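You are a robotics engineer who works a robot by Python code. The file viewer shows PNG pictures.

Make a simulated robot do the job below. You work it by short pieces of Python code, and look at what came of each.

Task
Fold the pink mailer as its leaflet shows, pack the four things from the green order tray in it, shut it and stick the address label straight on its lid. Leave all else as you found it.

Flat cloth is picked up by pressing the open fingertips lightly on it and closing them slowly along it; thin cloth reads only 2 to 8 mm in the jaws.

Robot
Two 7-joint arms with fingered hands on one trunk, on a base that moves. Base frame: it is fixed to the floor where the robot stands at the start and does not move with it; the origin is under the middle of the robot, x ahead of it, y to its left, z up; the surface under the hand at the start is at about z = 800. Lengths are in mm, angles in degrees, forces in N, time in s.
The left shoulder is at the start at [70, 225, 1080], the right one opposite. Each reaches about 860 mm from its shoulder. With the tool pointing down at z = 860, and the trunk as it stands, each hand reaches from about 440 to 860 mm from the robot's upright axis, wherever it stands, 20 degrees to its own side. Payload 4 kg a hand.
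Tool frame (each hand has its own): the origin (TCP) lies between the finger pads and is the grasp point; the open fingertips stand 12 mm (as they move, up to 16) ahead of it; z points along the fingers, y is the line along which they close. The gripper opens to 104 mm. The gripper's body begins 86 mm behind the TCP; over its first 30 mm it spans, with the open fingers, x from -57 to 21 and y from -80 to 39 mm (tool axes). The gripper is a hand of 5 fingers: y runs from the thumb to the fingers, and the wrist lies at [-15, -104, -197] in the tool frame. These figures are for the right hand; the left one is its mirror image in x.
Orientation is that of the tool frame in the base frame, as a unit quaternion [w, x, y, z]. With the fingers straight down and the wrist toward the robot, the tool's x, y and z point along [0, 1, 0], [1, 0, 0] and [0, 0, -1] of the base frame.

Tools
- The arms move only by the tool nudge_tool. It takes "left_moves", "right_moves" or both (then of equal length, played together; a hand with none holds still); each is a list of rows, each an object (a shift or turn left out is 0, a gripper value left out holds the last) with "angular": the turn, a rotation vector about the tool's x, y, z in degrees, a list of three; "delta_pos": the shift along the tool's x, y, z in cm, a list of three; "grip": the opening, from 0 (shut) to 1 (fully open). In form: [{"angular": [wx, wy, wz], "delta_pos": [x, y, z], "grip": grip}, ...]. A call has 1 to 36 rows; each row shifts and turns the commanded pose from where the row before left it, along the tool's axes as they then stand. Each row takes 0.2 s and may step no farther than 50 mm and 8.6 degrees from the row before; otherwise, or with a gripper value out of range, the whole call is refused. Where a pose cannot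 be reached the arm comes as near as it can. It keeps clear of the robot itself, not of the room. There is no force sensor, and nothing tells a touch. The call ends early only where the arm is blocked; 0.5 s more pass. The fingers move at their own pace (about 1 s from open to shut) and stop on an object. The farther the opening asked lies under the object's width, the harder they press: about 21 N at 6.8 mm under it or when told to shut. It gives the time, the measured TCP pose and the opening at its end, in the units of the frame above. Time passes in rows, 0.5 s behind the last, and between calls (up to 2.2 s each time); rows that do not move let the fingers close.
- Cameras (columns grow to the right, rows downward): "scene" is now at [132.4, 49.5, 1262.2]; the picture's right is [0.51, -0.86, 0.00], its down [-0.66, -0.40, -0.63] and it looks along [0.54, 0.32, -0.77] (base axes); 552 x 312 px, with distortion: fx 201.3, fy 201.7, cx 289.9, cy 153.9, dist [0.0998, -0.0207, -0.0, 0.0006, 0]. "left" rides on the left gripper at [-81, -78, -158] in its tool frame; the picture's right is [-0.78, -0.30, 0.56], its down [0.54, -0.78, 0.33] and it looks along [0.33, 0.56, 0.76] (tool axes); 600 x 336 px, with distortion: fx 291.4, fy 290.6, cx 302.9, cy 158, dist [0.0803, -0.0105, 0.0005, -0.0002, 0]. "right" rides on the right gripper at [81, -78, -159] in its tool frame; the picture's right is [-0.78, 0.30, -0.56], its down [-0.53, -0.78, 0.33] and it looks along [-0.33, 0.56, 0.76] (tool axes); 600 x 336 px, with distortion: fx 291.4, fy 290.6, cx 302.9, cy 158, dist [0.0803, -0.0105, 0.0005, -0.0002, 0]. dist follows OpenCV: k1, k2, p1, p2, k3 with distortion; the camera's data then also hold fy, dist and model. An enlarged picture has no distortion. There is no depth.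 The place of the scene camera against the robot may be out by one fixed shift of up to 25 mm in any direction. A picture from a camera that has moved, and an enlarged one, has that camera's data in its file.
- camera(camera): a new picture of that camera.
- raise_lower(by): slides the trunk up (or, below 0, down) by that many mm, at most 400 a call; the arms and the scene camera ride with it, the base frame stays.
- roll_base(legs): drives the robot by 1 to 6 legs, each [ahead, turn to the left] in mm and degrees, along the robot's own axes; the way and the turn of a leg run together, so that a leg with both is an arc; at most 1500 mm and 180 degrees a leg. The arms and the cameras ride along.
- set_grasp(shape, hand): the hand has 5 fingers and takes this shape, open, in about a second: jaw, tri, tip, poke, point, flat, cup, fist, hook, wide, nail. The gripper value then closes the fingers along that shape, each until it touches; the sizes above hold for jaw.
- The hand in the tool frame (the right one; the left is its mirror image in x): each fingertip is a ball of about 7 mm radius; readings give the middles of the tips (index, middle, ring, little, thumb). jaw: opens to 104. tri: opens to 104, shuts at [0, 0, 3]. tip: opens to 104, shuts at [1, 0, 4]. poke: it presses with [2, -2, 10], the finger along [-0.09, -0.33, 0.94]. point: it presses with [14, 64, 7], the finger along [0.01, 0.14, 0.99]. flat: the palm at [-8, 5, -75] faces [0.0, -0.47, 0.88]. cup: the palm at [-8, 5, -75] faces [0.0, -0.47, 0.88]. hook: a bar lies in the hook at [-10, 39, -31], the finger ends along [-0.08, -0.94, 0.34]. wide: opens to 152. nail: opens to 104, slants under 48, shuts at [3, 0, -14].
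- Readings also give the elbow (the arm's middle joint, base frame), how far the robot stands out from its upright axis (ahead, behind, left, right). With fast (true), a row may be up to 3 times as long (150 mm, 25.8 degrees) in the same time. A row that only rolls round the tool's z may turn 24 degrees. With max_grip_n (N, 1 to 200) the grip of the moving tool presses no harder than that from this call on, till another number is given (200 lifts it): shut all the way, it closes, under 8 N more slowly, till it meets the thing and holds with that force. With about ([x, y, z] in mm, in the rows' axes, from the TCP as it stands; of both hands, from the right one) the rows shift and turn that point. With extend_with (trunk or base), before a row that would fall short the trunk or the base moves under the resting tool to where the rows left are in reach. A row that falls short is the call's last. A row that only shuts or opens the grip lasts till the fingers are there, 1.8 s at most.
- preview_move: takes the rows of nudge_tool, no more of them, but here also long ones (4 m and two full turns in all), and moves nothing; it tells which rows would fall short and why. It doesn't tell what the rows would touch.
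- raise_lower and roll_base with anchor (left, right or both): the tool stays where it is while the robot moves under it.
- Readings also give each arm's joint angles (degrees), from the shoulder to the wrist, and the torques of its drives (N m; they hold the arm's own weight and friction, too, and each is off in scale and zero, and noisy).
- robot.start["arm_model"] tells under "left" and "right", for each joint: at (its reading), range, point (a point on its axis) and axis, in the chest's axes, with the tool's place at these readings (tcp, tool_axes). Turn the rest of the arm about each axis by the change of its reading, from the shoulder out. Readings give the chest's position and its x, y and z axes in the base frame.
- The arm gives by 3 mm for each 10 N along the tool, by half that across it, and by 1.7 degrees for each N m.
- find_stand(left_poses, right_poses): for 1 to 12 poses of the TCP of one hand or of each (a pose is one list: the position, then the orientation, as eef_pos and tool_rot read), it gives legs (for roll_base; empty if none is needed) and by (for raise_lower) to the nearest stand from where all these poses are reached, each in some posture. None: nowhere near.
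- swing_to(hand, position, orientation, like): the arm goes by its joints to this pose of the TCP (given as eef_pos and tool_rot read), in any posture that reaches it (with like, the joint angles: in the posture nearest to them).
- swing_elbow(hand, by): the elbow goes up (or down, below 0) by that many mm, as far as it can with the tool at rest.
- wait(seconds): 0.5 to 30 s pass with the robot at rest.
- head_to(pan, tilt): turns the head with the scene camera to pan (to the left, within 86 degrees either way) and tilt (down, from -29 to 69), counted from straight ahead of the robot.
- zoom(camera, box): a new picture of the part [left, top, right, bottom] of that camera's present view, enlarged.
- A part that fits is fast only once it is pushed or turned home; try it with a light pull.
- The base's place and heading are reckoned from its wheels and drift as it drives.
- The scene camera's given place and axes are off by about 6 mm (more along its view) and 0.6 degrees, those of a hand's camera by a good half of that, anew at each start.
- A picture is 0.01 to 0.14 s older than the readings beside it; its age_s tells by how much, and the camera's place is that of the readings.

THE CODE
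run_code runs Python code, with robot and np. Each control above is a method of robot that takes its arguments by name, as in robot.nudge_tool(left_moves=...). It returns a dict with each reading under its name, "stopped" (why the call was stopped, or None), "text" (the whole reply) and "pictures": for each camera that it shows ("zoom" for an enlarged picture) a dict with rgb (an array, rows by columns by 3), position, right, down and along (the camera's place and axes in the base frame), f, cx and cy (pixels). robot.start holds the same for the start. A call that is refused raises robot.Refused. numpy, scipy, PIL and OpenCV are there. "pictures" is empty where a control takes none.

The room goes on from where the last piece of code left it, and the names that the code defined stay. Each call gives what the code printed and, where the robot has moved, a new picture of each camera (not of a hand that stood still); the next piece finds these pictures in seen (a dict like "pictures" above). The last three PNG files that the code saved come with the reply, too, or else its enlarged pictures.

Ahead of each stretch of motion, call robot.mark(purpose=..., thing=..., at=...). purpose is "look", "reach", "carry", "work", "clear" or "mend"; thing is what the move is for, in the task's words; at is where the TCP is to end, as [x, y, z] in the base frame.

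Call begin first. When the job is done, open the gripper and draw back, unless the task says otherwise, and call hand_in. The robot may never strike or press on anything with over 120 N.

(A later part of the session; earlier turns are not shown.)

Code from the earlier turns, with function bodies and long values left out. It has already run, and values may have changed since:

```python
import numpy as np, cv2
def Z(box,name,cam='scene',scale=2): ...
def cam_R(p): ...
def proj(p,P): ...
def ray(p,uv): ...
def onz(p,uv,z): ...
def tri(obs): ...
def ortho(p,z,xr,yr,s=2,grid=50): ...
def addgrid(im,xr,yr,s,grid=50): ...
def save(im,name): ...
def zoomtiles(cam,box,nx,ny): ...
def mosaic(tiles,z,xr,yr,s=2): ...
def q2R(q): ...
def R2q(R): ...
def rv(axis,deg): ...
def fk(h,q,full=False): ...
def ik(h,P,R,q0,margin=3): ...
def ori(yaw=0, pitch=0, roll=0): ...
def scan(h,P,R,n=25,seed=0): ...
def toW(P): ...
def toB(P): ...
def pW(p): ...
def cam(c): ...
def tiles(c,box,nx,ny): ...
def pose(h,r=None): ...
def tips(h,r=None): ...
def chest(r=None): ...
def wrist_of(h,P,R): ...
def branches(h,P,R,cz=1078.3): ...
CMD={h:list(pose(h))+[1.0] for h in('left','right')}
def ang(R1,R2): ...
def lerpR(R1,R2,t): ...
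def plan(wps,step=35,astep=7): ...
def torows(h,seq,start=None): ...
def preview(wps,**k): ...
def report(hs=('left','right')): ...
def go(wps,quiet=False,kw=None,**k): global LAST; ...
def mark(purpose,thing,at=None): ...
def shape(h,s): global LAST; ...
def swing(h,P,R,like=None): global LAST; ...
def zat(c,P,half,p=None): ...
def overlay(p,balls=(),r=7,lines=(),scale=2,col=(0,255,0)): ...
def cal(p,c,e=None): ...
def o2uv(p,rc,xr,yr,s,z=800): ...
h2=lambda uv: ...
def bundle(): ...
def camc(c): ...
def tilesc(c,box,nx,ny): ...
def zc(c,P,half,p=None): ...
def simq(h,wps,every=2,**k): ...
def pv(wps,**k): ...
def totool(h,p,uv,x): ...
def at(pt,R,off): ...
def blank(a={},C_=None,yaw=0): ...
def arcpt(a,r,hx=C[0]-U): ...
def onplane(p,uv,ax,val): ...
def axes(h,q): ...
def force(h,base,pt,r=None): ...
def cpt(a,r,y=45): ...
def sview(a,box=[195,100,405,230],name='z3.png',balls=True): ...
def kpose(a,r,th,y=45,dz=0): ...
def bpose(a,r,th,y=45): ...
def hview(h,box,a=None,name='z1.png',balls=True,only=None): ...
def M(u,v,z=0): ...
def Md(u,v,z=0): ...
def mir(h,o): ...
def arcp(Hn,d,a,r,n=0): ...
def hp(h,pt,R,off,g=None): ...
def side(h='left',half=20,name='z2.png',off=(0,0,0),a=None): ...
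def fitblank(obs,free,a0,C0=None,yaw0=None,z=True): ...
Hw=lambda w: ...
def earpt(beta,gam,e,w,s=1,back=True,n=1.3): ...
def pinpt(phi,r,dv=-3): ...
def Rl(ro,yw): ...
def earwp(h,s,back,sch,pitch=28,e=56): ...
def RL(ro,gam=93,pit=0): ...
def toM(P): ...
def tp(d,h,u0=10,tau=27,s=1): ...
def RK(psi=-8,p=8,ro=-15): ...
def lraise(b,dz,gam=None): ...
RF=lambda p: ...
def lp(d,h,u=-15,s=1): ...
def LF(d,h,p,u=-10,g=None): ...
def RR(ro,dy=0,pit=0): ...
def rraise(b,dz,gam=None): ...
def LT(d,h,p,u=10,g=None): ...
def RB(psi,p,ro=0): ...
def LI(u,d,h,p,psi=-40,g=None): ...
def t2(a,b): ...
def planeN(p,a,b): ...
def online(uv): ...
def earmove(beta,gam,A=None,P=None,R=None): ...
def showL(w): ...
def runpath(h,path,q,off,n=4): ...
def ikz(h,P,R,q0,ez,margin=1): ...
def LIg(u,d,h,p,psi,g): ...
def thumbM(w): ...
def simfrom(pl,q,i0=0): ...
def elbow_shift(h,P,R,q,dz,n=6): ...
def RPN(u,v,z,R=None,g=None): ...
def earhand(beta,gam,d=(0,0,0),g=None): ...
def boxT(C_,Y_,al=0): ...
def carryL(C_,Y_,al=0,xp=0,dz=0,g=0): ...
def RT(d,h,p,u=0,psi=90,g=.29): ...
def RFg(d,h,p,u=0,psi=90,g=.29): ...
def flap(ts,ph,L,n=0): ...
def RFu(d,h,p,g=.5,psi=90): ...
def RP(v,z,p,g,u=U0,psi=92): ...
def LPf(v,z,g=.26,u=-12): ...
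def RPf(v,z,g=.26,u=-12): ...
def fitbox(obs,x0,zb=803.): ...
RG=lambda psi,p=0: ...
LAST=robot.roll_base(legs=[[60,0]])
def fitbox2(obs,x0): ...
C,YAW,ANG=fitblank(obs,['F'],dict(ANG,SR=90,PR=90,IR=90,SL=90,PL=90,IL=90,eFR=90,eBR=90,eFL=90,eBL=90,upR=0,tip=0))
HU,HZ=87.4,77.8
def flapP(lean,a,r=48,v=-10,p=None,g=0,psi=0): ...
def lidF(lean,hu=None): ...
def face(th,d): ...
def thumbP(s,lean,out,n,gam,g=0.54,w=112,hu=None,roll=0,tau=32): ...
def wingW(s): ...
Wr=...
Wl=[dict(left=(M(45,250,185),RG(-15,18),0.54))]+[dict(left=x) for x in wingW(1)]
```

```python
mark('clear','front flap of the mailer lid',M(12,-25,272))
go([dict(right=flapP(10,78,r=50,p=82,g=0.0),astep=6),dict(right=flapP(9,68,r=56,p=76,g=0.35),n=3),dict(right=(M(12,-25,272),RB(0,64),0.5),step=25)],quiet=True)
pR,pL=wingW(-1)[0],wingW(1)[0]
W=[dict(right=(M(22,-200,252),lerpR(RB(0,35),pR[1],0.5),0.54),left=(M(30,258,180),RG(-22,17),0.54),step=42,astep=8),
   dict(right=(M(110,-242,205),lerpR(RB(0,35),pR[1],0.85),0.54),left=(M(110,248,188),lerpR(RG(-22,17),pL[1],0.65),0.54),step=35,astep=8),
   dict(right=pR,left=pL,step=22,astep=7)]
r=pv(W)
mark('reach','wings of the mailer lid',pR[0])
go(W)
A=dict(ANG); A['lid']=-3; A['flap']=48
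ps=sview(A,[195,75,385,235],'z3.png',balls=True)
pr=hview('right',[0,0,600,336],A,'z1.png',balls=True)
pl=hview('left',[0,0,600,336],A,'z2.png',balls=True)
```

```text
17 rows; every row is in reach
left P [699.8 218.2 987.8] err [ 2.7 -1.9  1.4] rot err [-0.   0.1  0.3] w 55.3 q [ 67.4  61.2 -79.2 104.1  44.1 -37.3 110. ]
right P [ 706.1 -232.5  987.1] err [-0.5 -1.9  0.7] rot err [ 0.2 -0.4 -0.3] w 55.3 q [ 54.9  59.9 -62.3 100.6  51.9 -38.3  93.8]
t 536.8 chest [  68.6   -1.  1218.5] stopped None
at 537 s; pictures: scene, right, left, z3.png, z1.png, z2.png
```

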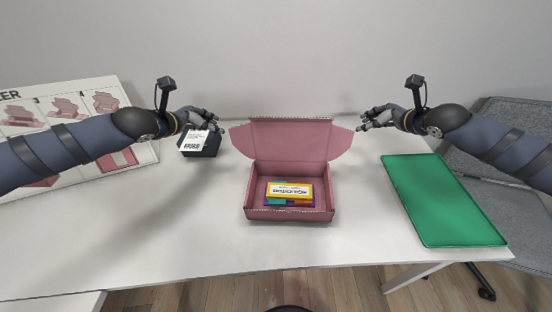

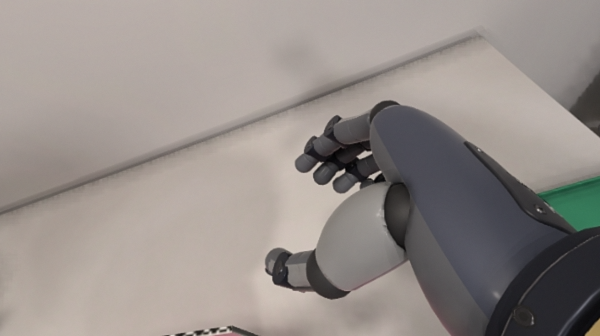

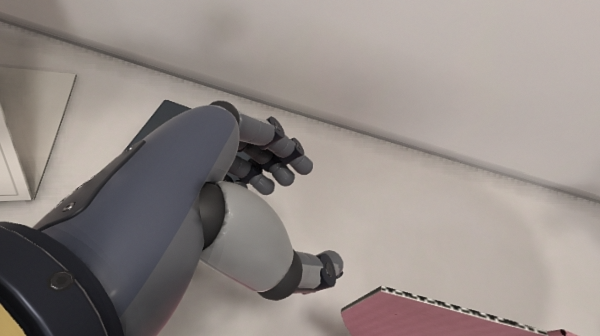

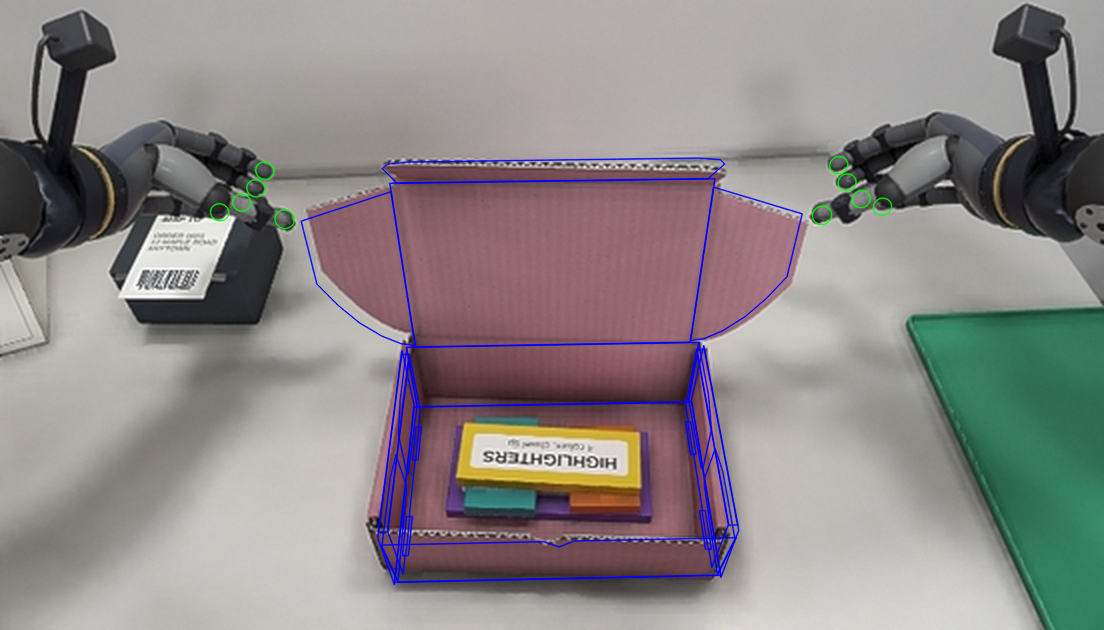

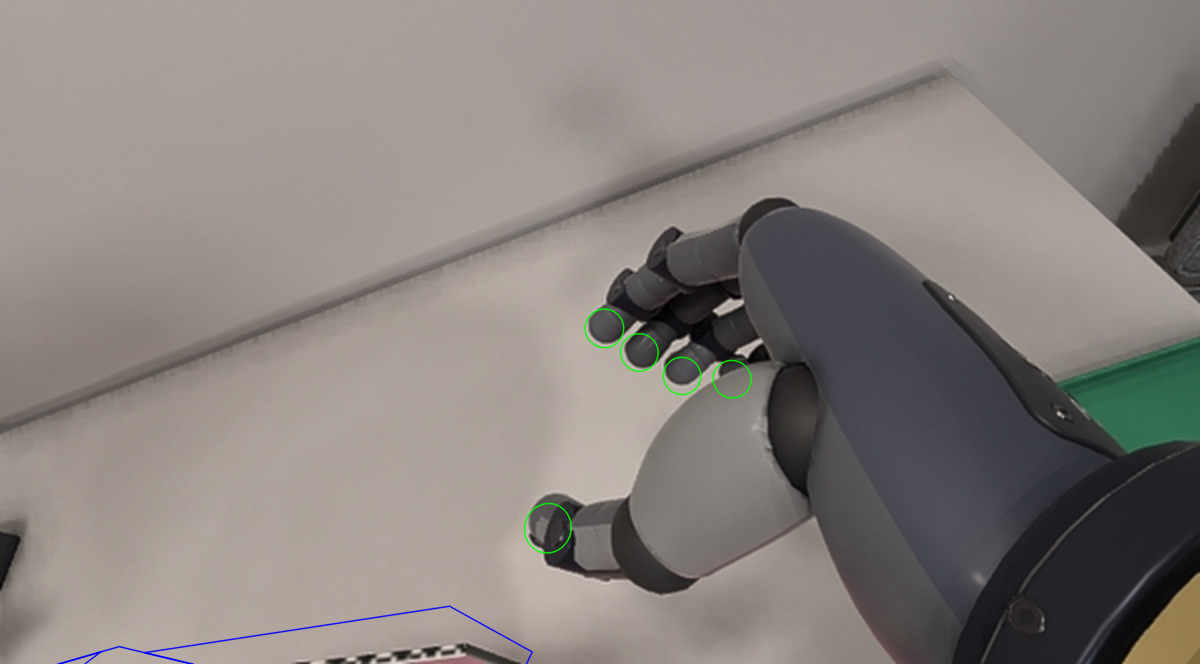

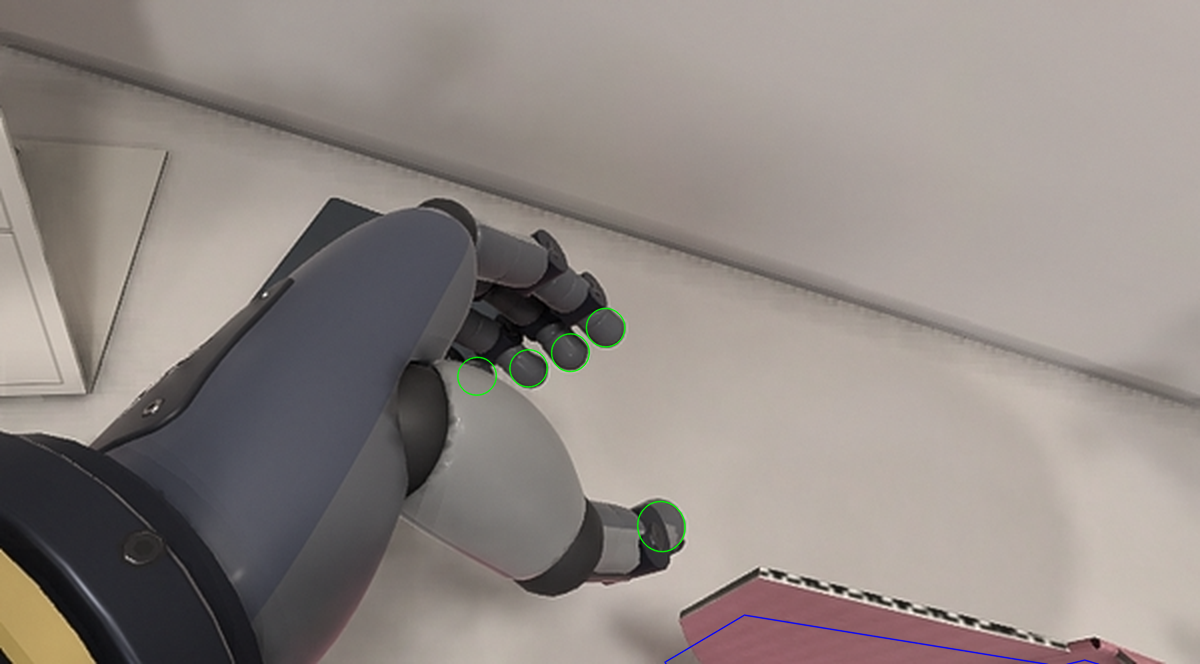

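```python
ps=sview(None,[215,105,365,230],'z3.png',balls=False)
```

```text
at 537 s; pictures: z3.png
```

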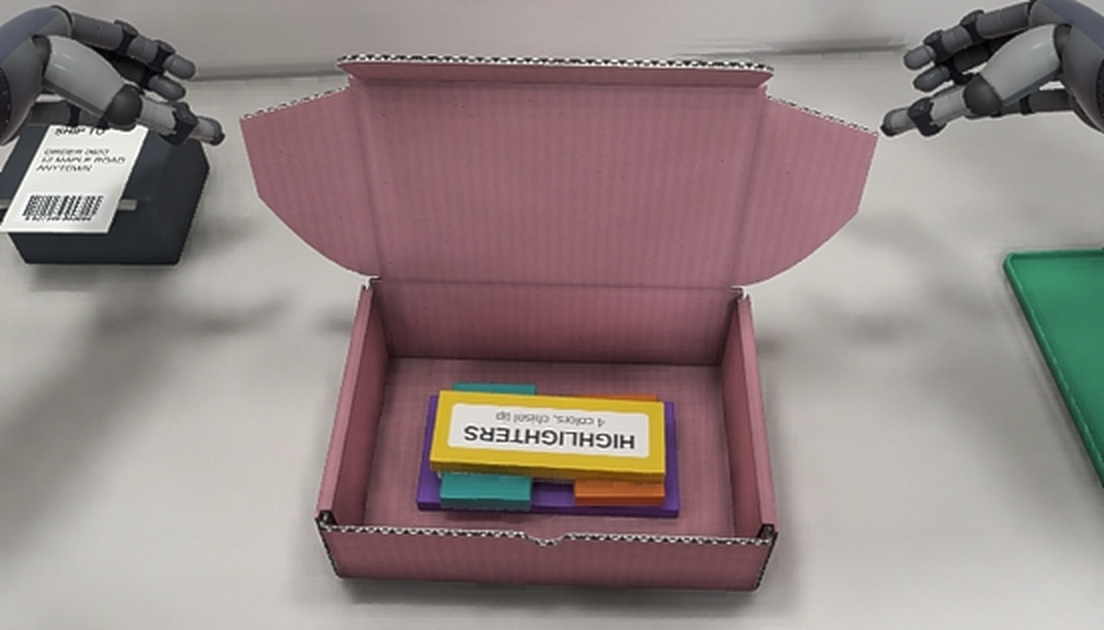

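```python
L0=159.3
obs=[(ps,(240,121),'wL',(L0+128,183.5)),(ps,(258,194),'wL',(L0+69,183.5)),(ps,(878,136),'wR',(L0+128,-183.5)),(ps,(859,208),'wR',(L0+69,-183.5)),
     (ps,(389,357),'base',(80,117.5)),(ps,(722,365),'base',(80,-117.5)),(ps,(372,279),'B',(L0,122.5)),(ps,(741,289),'B',(L0,-122.5)),
     (pl,(762,575),'wL',(L0+128,183.5)),(pl,(681,617),'wL',(L0+69,183.5)),(pr,(462,656),'wR',(L0+128,-183.5)),
     (ps,(546,545),'F',(-L0+7,0,-1.3))]
A=dict(ANG); A['lid']=-2; A['flap']=48
Cn,Yn,An=fitblank(obs,['lid','B','F'],A)
C,YAW,A=Cn,Yn,An
ps2=sview(A,[215,105,365,230],'z3.png',balls=True)
pl2=hview('left',[250,200,600,336],A,'z2.png',balls=True)
pr2=hview('right',[50,200,400,336],A,'z1.png',balls=True)
print([toM(t) for t in tips('right')]);print([toM(t) for t in tips('left')])
B=blank(A,C,YAW)
for k in ['lid','wL']: print(k,np.array([toM(x) for x in B[k]]))
```

```text
C [554.6  -5.5] yaw -2.13 {'lid': 1.0, 'B': 84.8, 'F': 81.8} res 2.658251263975772
[array([ 194.6, -229.8,  183.5]), array([ 188.9, -239.1,  170.1]), array([ 180.6, -252. ,  159.6]), array([ 176.2, -269.7,  155.6]), array([ 128.2, -203.1,  186.5])]
[array([170.7, 241.6, 182.9]), array([163. , 250.2, 170.6]), array([156. , 262.8, 160.7]), array([147.2, 279.5, 157.3]), array([107.3, 207.5, 187.8])]
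lid [[  88.4 -115.    77.7]
 [ 100.  -115.   236.3]
 [ 100.   115.   236.3]
 [  88.4  115.    77.7]
 [  88.4 -115.    77.7]]
wL [[ 88.5 115.   79.7]
 [ 88.7 126.   81.7]
 [ 89.3 141.   90.6]
 [ 90.4 157.  105.6]
 [ 91.8 171.  124.6]
 [ 93.4 183.5 146.5]
 [ 97.7 183.5 205.3]
 [ 99.5 115.  229.3]
 [ 88.5 115.   79.7]]
at 537 s; pictures: z3.png, z2.png, z1.png
```

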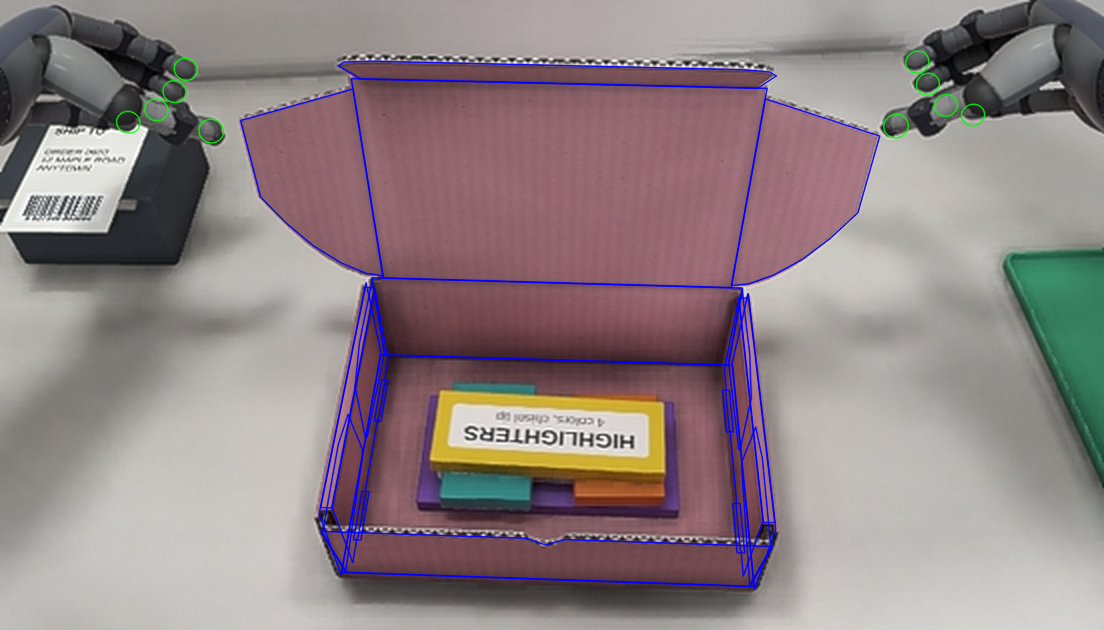

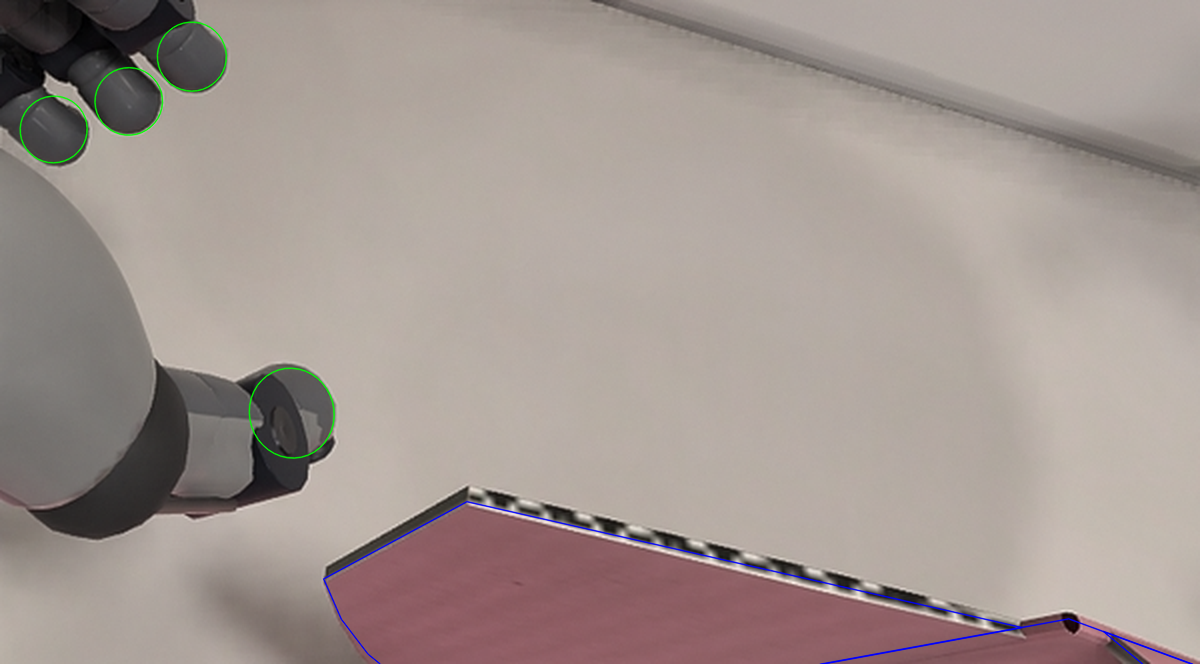

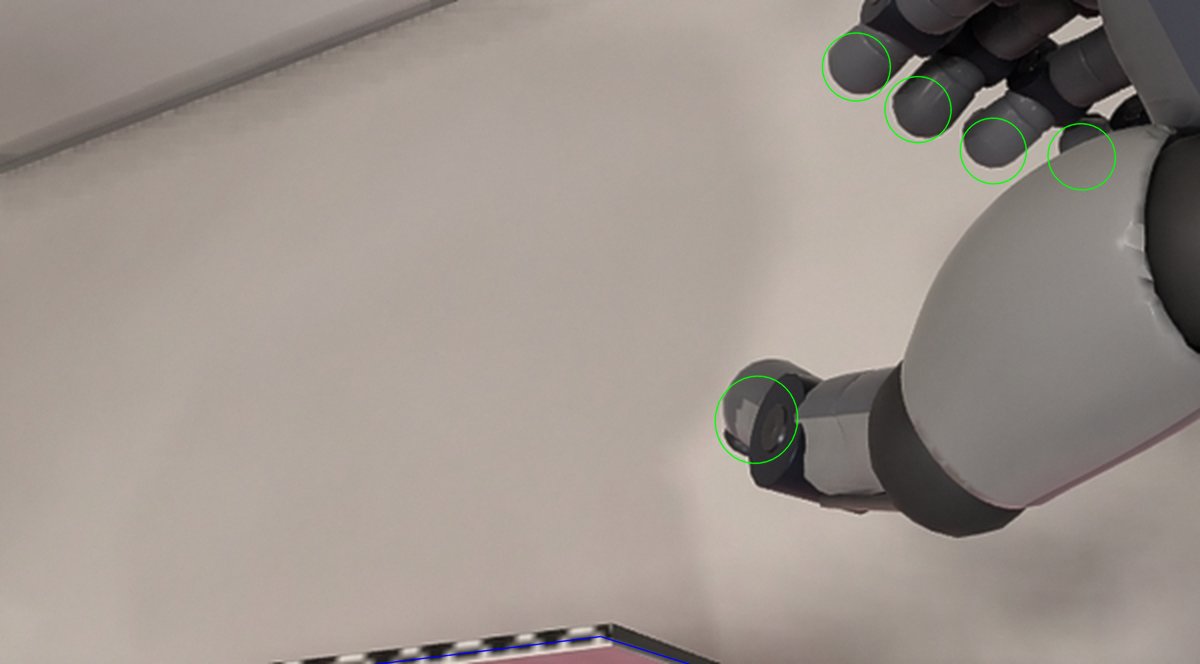

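```python
HU,HZ=88.4,77.7
ANG.update(A)
def both(*a,**k):
    kk={x:k.pop(x) for x in ('step','astep','n') if x in k}
    return dict(left=thumbP(1,*a,**k),right=thumbP(-1,*a,**k),**kk)
mark('work','wings of the mailer lid',thumbP(-1,2,*face(100,54),112,w=105,tau=32)[0])
W=[both(4.2,86,24,62,w=105,tau=38,step=15),both(4.2,64,20,62,w=105,tau=38,step=12),both(0,60,0,62,w=105,tau=38,step=10),both(-2,52,-15,63,w=105,tau=38,step=10)]
go(W)
A=dict(ANG); A['lid']=7; A['wL']=A['wR']=28
ps=sview(A,[215,105,365,230],'z3.png',balls=True)
pl=hview('left',[200,150,600,336],A,'z2.png',balls=True)
pr=hview('right',[0,150,400,336],A,'z1.png',balls=True)
print(toM(tips('right')[4]),toM(tips('left')[4]))
```

```text
left P [663.9 173.7 988.2] err [ 2.  -1.8  1.1] rot err [-0.1  0.   0.2] w 56.7 q [ 55.8  61.4 -72.2 113.8  21.9 -36.2 121.3]
right P [ 648.7 -193.9  987.9] err [ 0.5 -0.   0.8] rot err [ 0.3  0.  -0.4] w 56.2 q [ 41.   62.5 -56.2 118.1  20.3 -41.4 118.8]
t 539.4 chest [  68.6   -1.1 1219. ] stopped None
[  69.5 -166.   183.1] [ 71.5 164.1 183.4]
at 539 s; pictures: scene, right, left, z3.png, z2.png, z1.png
```

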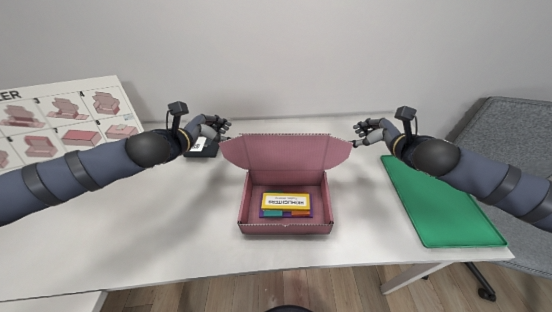

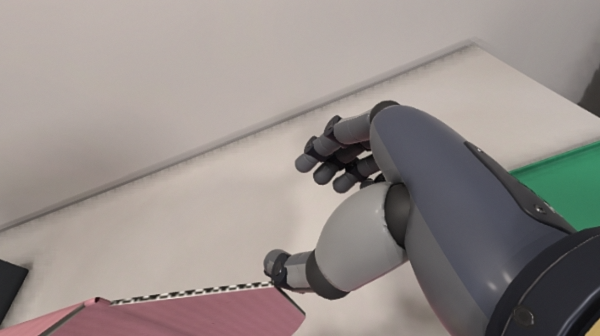

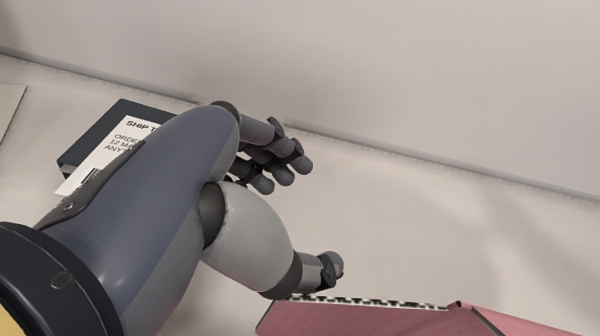

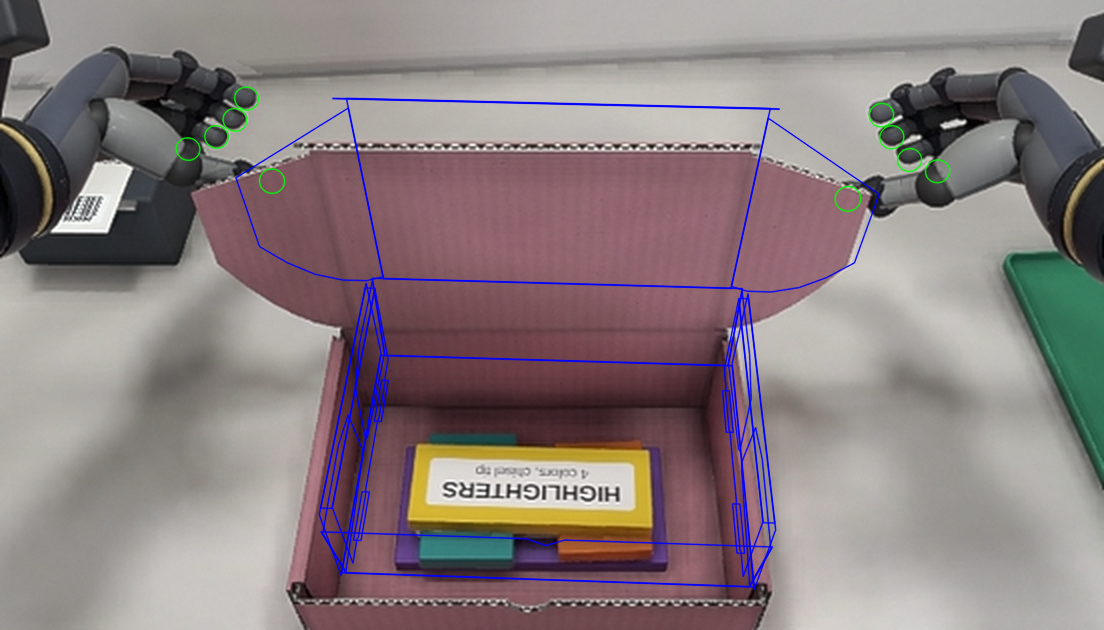

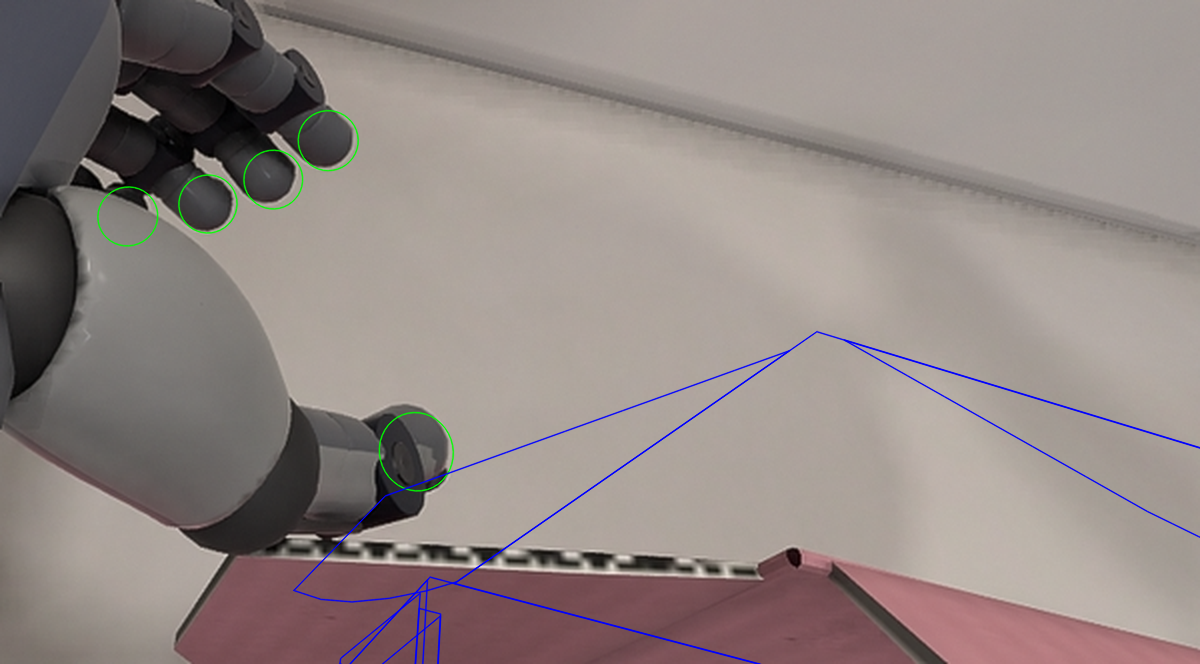

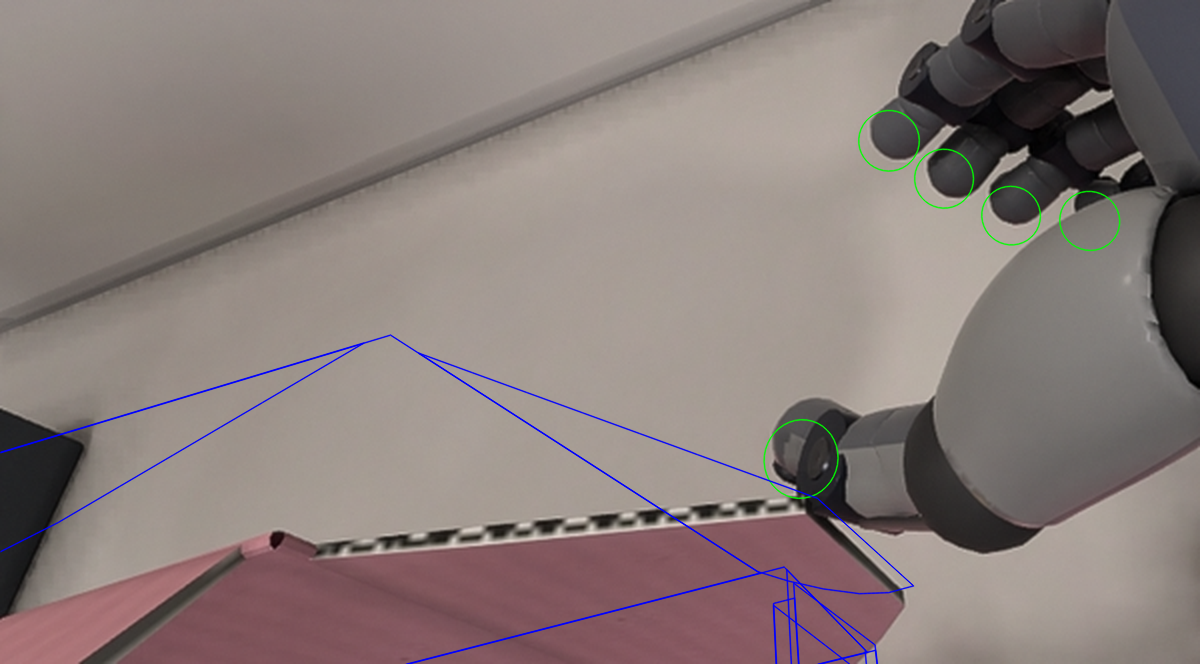

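```python
ps=sview(None,[200,110,380,240],'z3.png',balls=False)
pl=hview('left',[200,200,560,336],None,'z2.png',balls=False)
pr=hview('right',[40,200,400,336],None,'z1.png',balls=False)
```

```text
at 539 s; pictures: z3.png, z2.png, z1.png
```

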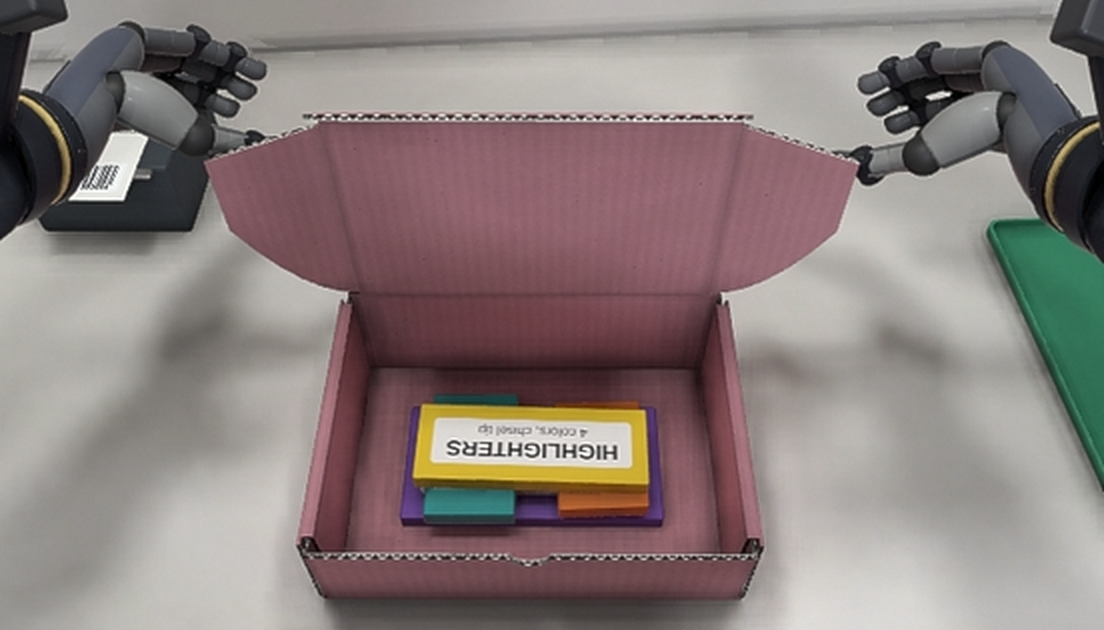

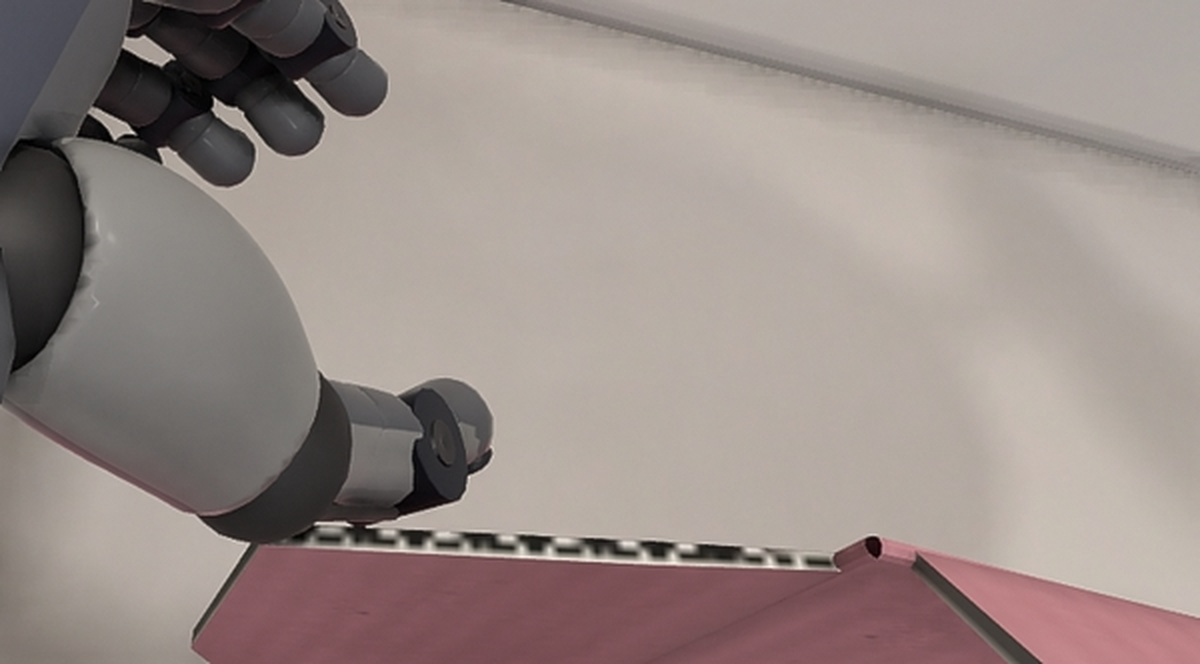

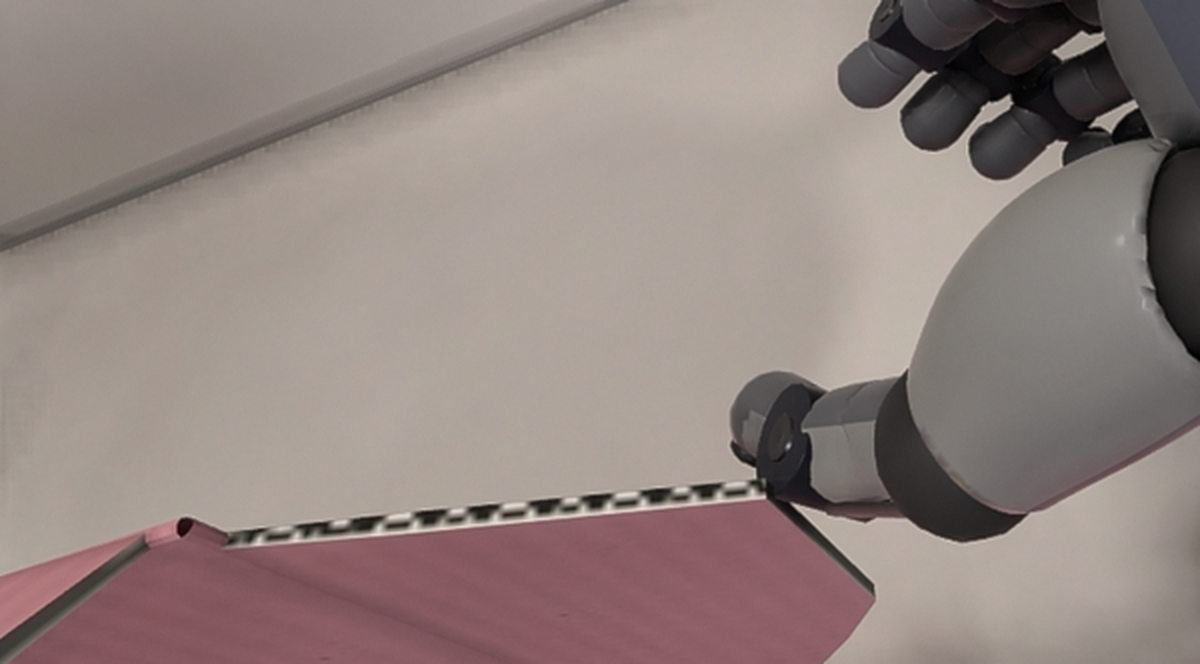

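```python
obs=[(ps,(205,162),'wL',(L0+128,183.5)),(ps,(228,229),'wL',(L0+69,183.5)),(ps,(858,168),'wR',(L0+128,-183.5)),(ps,(838,231),'wR',(L0+69,-183.5)),
     (ps,(372,368),'base',(80,117.5)),(ps,(699,369),'base',(80,-117.5)),(ps,(349,293),'B',(L0,122.5)),(ps,(722,294),'B',(L0,-122.5)),
     (pl,(258,546),'wL',(L0+128,183.5)),(pl,(193,645),'wL',(L0+69,183.5)),(pl,(838,571),'lid',(L0+152,115)),(pr,(768,499),'wR',(L0+128,-183.5)),(pr,(874,599),'wR',(L0+69,-183.5)),(pr,(226,547),'lid',(L0+152,-115)),
     (ps,(530,564),'F',(-L0+7,0,-1.3))]
A=dict(ANG); A['wL']=A['wR']=5
C,YAW,A=fitblank(obs,['lid','B','F','wL','wR'],A)
print(toM(tips('right')[4]),toM(tips('left')[4]))
B=blank(A,C,YAW)
for k in ['lid','wL','wR']: print(k,np.array([toM(x) for x in B[k]]))
P,R=pose('right')
for nm,a,b in (('MCP',(962,455),(920,157)),('IPdisc',(783,435),(862,156)),('idx',(872,76),(866,85))):
    X,e=tri([(pr,h2(a)),(ps,h2(b))]); print(nm,R.T@(X-P),toM(X),e)
```

```text
C [516.1   5.3] yaw -0.16 {'lid': 6.2, 'B': 84.4, 'F': 83.6, 'wL': 3.6, 'wR': 4.3} res 2.762198154918484
[ 102.2 -178.9  183.1] [115.6 150.9 183.4]
lid [[  88.9 -115.    77.6]
 [  87.2 -115.   236.6]
 [  87.2  115.   236.6]
 [  88.9  115.    77.6]
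 [  88.9 -115.    77.6]]
wL [[ 88.9 115.   79.6]
 [ 88.2 126.   81.6]
 [ 87.1 140.9  90.6]
 [ 86.  156.9 105.6]
 [ 84.9 170.9 124.6]
 [ 83.9 183.4 146.6]
 [ 83.3 183.4 205.6]
 [ 87.3 115.  229.6]
 [ 88.9 115.   79.6]]
wR [[  88.9 -115.    79.6]
 [  88.  -126.    81.6]
 [  86.8 -140.9   90.6]
 [  85.5 -156.9  105.6]
 [  84.2 -170.8  124.6]
 [  83.1 -183.3  146.6]
 [  82.4 -183.3  205.6]
 [  87.3 -115.   229.6]
 [  88.9 -115.    79.6]]
MCP [ -0.8 -39.2 -50.3] [  78.3 -214.7  213.9] [1.6383382062033012, 1.6383382062032612]
IPdisc [  7.2 -39.7 -17.9] [  93.3 -188.   200.9] [0.34554555640663387, 0.34554555640656437]
idx [ 1.3 45.  11.3] [ 177.2 -212.5  181. ] [0.4962249729774186, 0.496224972977188]
at 539 s; pictures: none, as the robot has not moved
```

```python
HU,HZ=88.9,77.6
ANG.update(A); ANG.update(lid=1,wL=0,wR=0)
def edge(th,ov=13,ge=16,rho=7.5):
    s,c=np.sin(np.radians(th)),np.cos(np.radians(th)); sg,cg=np.sin(np.radians(ge)),np.cos(np.radians(ge))
    return 68.5*c+2.7*s+rho*cg-ov*sg, -68.5*s+2.7*c+rho*sg+ov*cg
print([edge(t) for t in (0,15,30,45,60,74)])
W=[both(4.5,70,36,45,w=104,tau=38),both(4.5,72,36,30,w=103,tau=38)]+[both(2,*edge(t),30,w=103,tau=38) for t in (10,30,55,74)]+[both(2,*face(90,55),55,w=103,tau=38),both(2,*face(97,50),85,w=103,tau=36),both(2,*face(100,46),112,w=103,tau=32)]
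simq('right',W,3); print(); simq('left',W,3)
```

```text
[(np.float64(72.1261770939164), np.float64(17.26368221582564)), (np.float64(70.49090761649438), np.float64(-0.5574226427165456)), (np.float64(64.29891725315045), np.float64(-17.348049193956367)), (np.float64(53.97217991439859), np.float64(-31.963943986249184)), (np.float64(40.2144456841344), np.float64(-43.409057943408406)), (np.float64(25.10274254641431), np.float64(-50.53852309524332))]
0 [ 656.3 -198.1  984.9] [ 41.9  59.8 -55.9 118.   19.5 -49.  121.2] e0 elb [ 267.2 -503.1 1092. ]
3 [ 669.8 -209.   980.3] [ 43.7  52.3 -55.5 117.7  14.9 -69.8 129.6] e0 elb [ 295.  -477.4 1071.6]
6 [ 647.1 -213.6  981.9] [ 41.7  49.5 -56.3 122.8   6.7 -83.9 137.7] e0 elb [ 297.6 -466.6 1057. ]
9 [ 584.3 -186.8  985.2] [ 37.6  49.  -59.2 134.5  -0.4 -94.  141.7] e0 elb [ 286.6 -464.  1043.3]
12 [ 577.6 -154.1  985.5] [ 38.3  51.8 -60.3 135.5   3.3 -82.2 137.1] e0 elb [ 280.9 -475.1 1054.2]
15 [ 583.6 -136.9  985.3] [ 41.   59.6 -60.5 131.   15.  -56.5 126.3] e0 elb [ 265.3 -502.  1087.9]
18 [ 590.5 -123.1  985. ] [ 49.6  63.1 -67.3 121.7  36.1 -32.7 104.9] e0 elb [ 269.7 -512.2 1117.2]
21 [ 594.  -109.3  984.8] [ 55.8  60.  -71.1 107.8  95.  -24.6  42.6] e0 elb [ 292.  -502.7 1122.2]
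23 [ 595.2 -100.   984.7] [ 50.7  52.5 -60.8  96.2 116.6 -40.4  13.8] e0 elb [ 311.  -477.4 1090.5]

0 [665.8 189.1 984.9] [ 55.   61.5 -71.  115.2  20.5 -43.2 125.8] e0 elb [ 284.6  504.8 1124.9]
3 [671.  218.8 980.3] [ 54.8  57.7 -69.3 117.3  17.1 -65.3 137. ] e0 elb [ 299.5  492.6 1114.2]
6 [648.3 223.5 981.9] [ 52.8  55.4 -69.7 122.7  10.4 -80.2 145.7] e0 elb [ 304.2  484.6 1102.1]
9 [585.4 197.  985.2] [ 49.1  55.2 -72.  134.7   3.9 -90.9 150.4] e0 elb [ 296.6  484.  1090.6]
12 [578.5 164.4 985.5] [ 49.9  57.8 -73.2 135.7   5.6 -78.6 145.3] e0 elb [ 289.1  492.8 1100. ]
15 [584.4 147.2 985.3] [ 52.9  64.5 -74.3 130.7  14.1 -51.8 133.6] e0 elb [ 268.9  513.3 1127.5]
18 [591.2 133.3 985. ] [ 62.2  66.5 -82.2 121.1  33.6 -26.9 111.7] e0 elb [ 272.3  518.4 1151.9]
21 [594.6 119.4 984.8] [ 64.9  62.4 -82.6 106.9 106.6 -20.4  33.8] e0 elb [ 293.8  507.  1149.3]
23 [595.7 110.2 984.7] [ 57.4  55.4 -70.1  95.2 126.2 -37.9   7.1] e0 elb [ 313.   484.6 1115.6]
at 539 s; pictures: none, as the robot has not moved
```

```python
W=[both(4.5,66,38,48,w=104,tau=38,step=20),both(4.5,72,36,30,w=103,tau=38)]
mark('mend','wings of the mailer lid',W[-1]['right'][0])
go(W)
A=dict(ANG)
ps=sview(A,[200,110,380,240],'z3.png',balls=True)
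pl=hview('left',[200,200,560,336],A,'z2.png',balls=True)
pr=hview('right',[40,200,400,336],A,'z1.png',balls=True)
print(toM(tips('right')[4]),toM(tips('left')[4]))
```

```text
left P [668.  220.3 981.9] err [ 2.2 -3.4  1.8] rot err [-0.2  0.3  0.3] w 57.0 q [ 55.   52.8 -69.9 118.   13.1 -79.  143.8]
right P [ 664.2 -214.8  982.9] err [-0.4 -0.9  2.8] rot err [ 0.3 -0.3 -0.1] w 56.1 q [ 43.1  48.3 -55.9 119.1   8.5 -82.2 136.2]
t 541.6 chest [  69.2    0.  1220.1] stopped None
[ 132.8 -187.7  180.5] [135.6 182.4 179.6]
at 542 s; pictures: scene, right, left, z3.png, z2.png, z1.png
```

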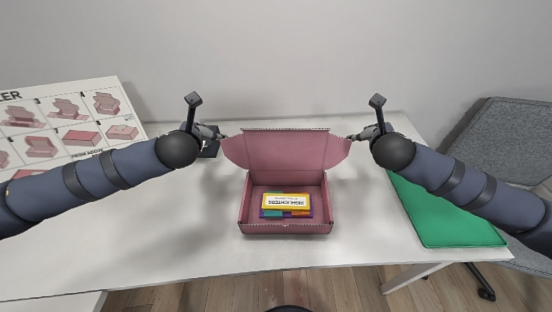

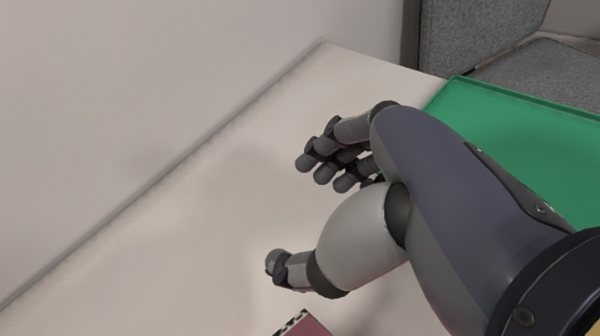

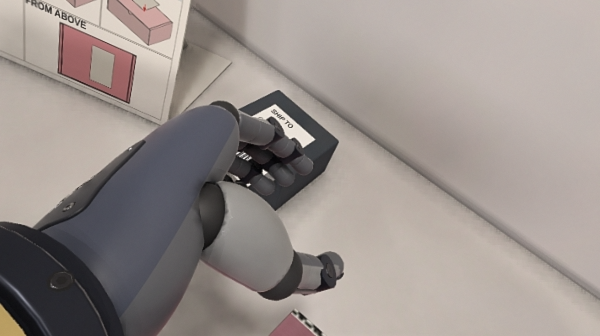

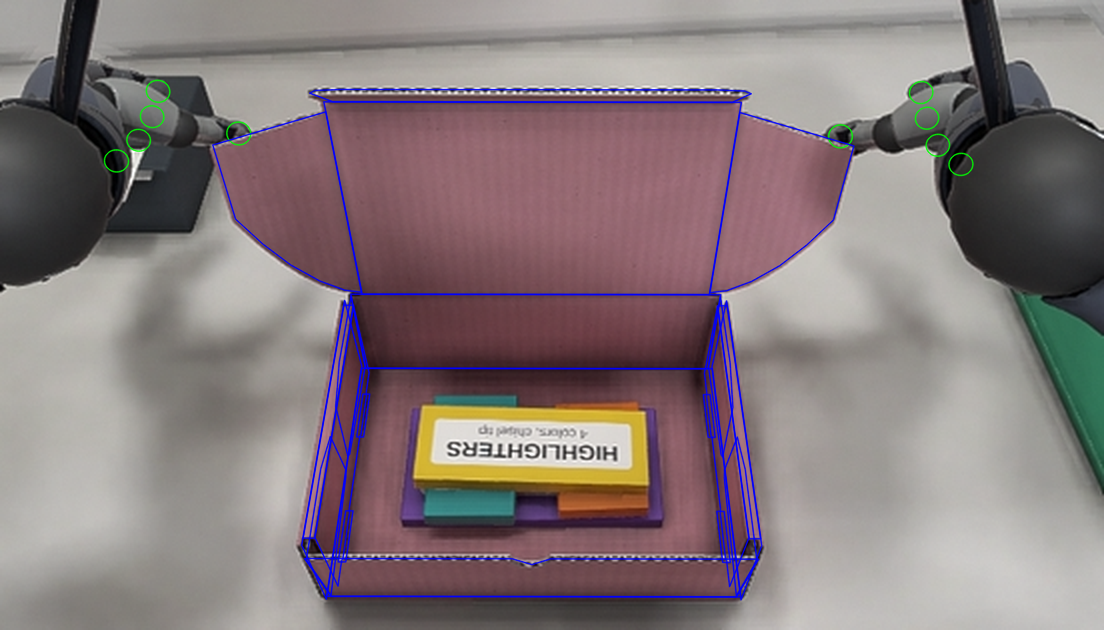

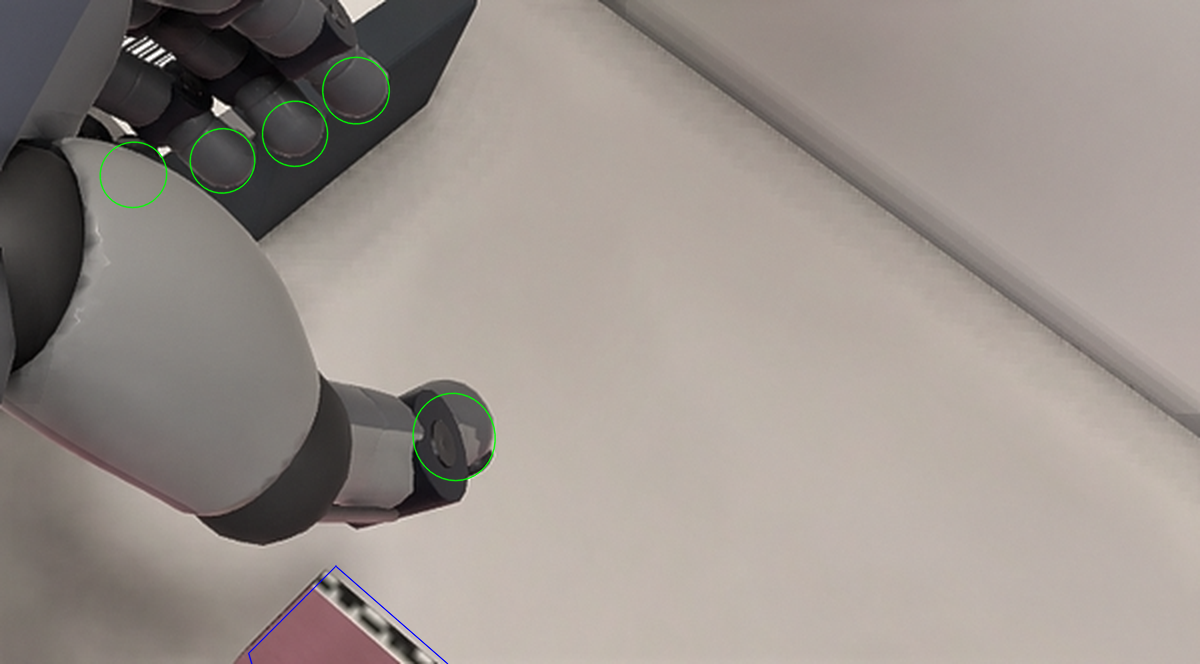

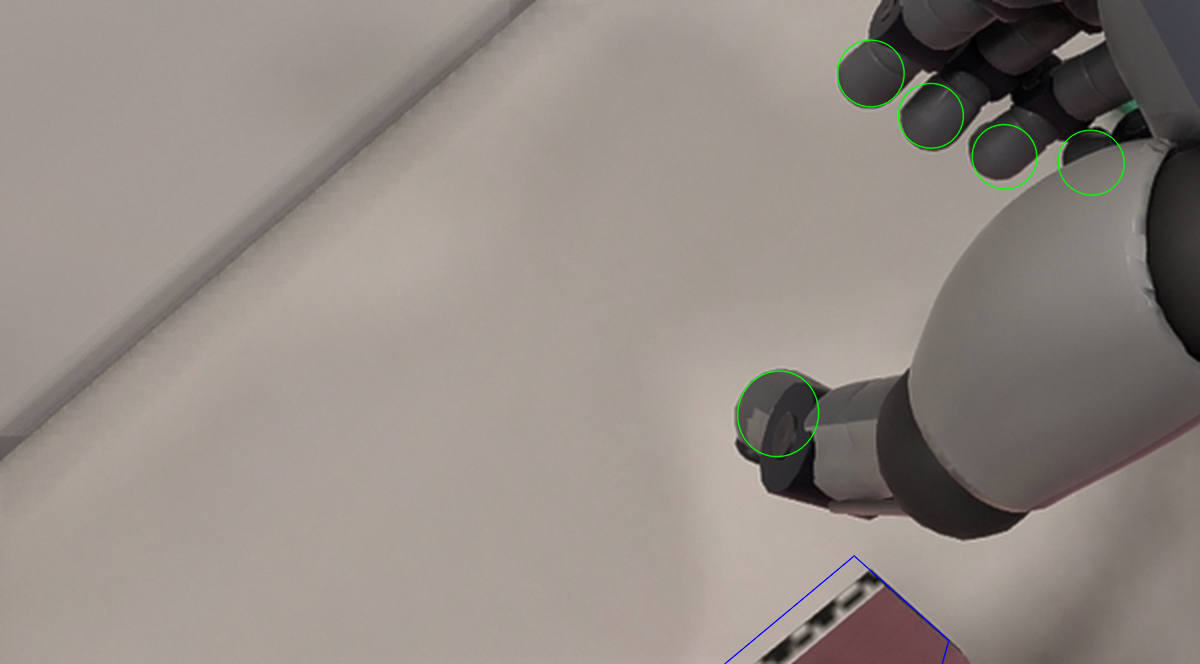

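```python
OFF={'left':np.array([-1.5,3.0,-1.5]),'right':np.array([0.4,0.9,-2.0])}
def both(*a,**k):
    kk={x:k.pop(x) for x in ('step','astep','n') if x in k}
    L,R_=thumbP(1,*a,**k),thumbP(-1,*a,**k)
    return dict(left=(L[0]+OFF['left'],L[1],L[2]),right=(R_[0]+OFF['right'],R_[1],R_[2]),**kk)
W=[both(3,72.5,22,30,w=103,tau=38,step=9),both(3,71.5,2,30,w=103,tau=38,step=7)]
mark('work','wings of the mailer lid',both(2,*face(100,46),112,w=103,tau=32)['right'][0])
go(W)
A=dict(ANG); A.update(lid=6,wL=5,wR=5)
def look3(A,box=[200,110,380,240],only=None):
    global ps,pl,pr
    ps=sview(A,box,'z3.png',balls=True)
    pl=hview('left',[200,200,560,336],A,'z2.png',balls=True,only=only)
    pr=hview('right',[40,200,400,336],A,'z1.png',balls=True,only=only)
    print(toM(tips('right')[4]),toM(tips('left')[4]))
look3(A)
```

```text
left P [631.2 225.4 981.5] err [ 3.4 -0.8 -0.4] rot err [-0.2  0.2  0.1] w 55.8 q [ 51.2  56.9 -69.7 126.1   9.2 -81.6 147.1]
right P [ 629.  -214.4  982.4] err [ 0.6 -2.   1. ] rot err [ 0.3 -0.3 -0.1] w 55.2 q [ 39.   51.2 -55.7 126.5   4.9 -84.9 139.2]
t 543.3 chest [  69.3   -0.  1220.1] stopped None
[  97.6 -187.4  179.6] [ 98.6 187.5 178.7]
at 543 s; pictures: scene, right, left, z3.png, z2.png, z1.png
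```

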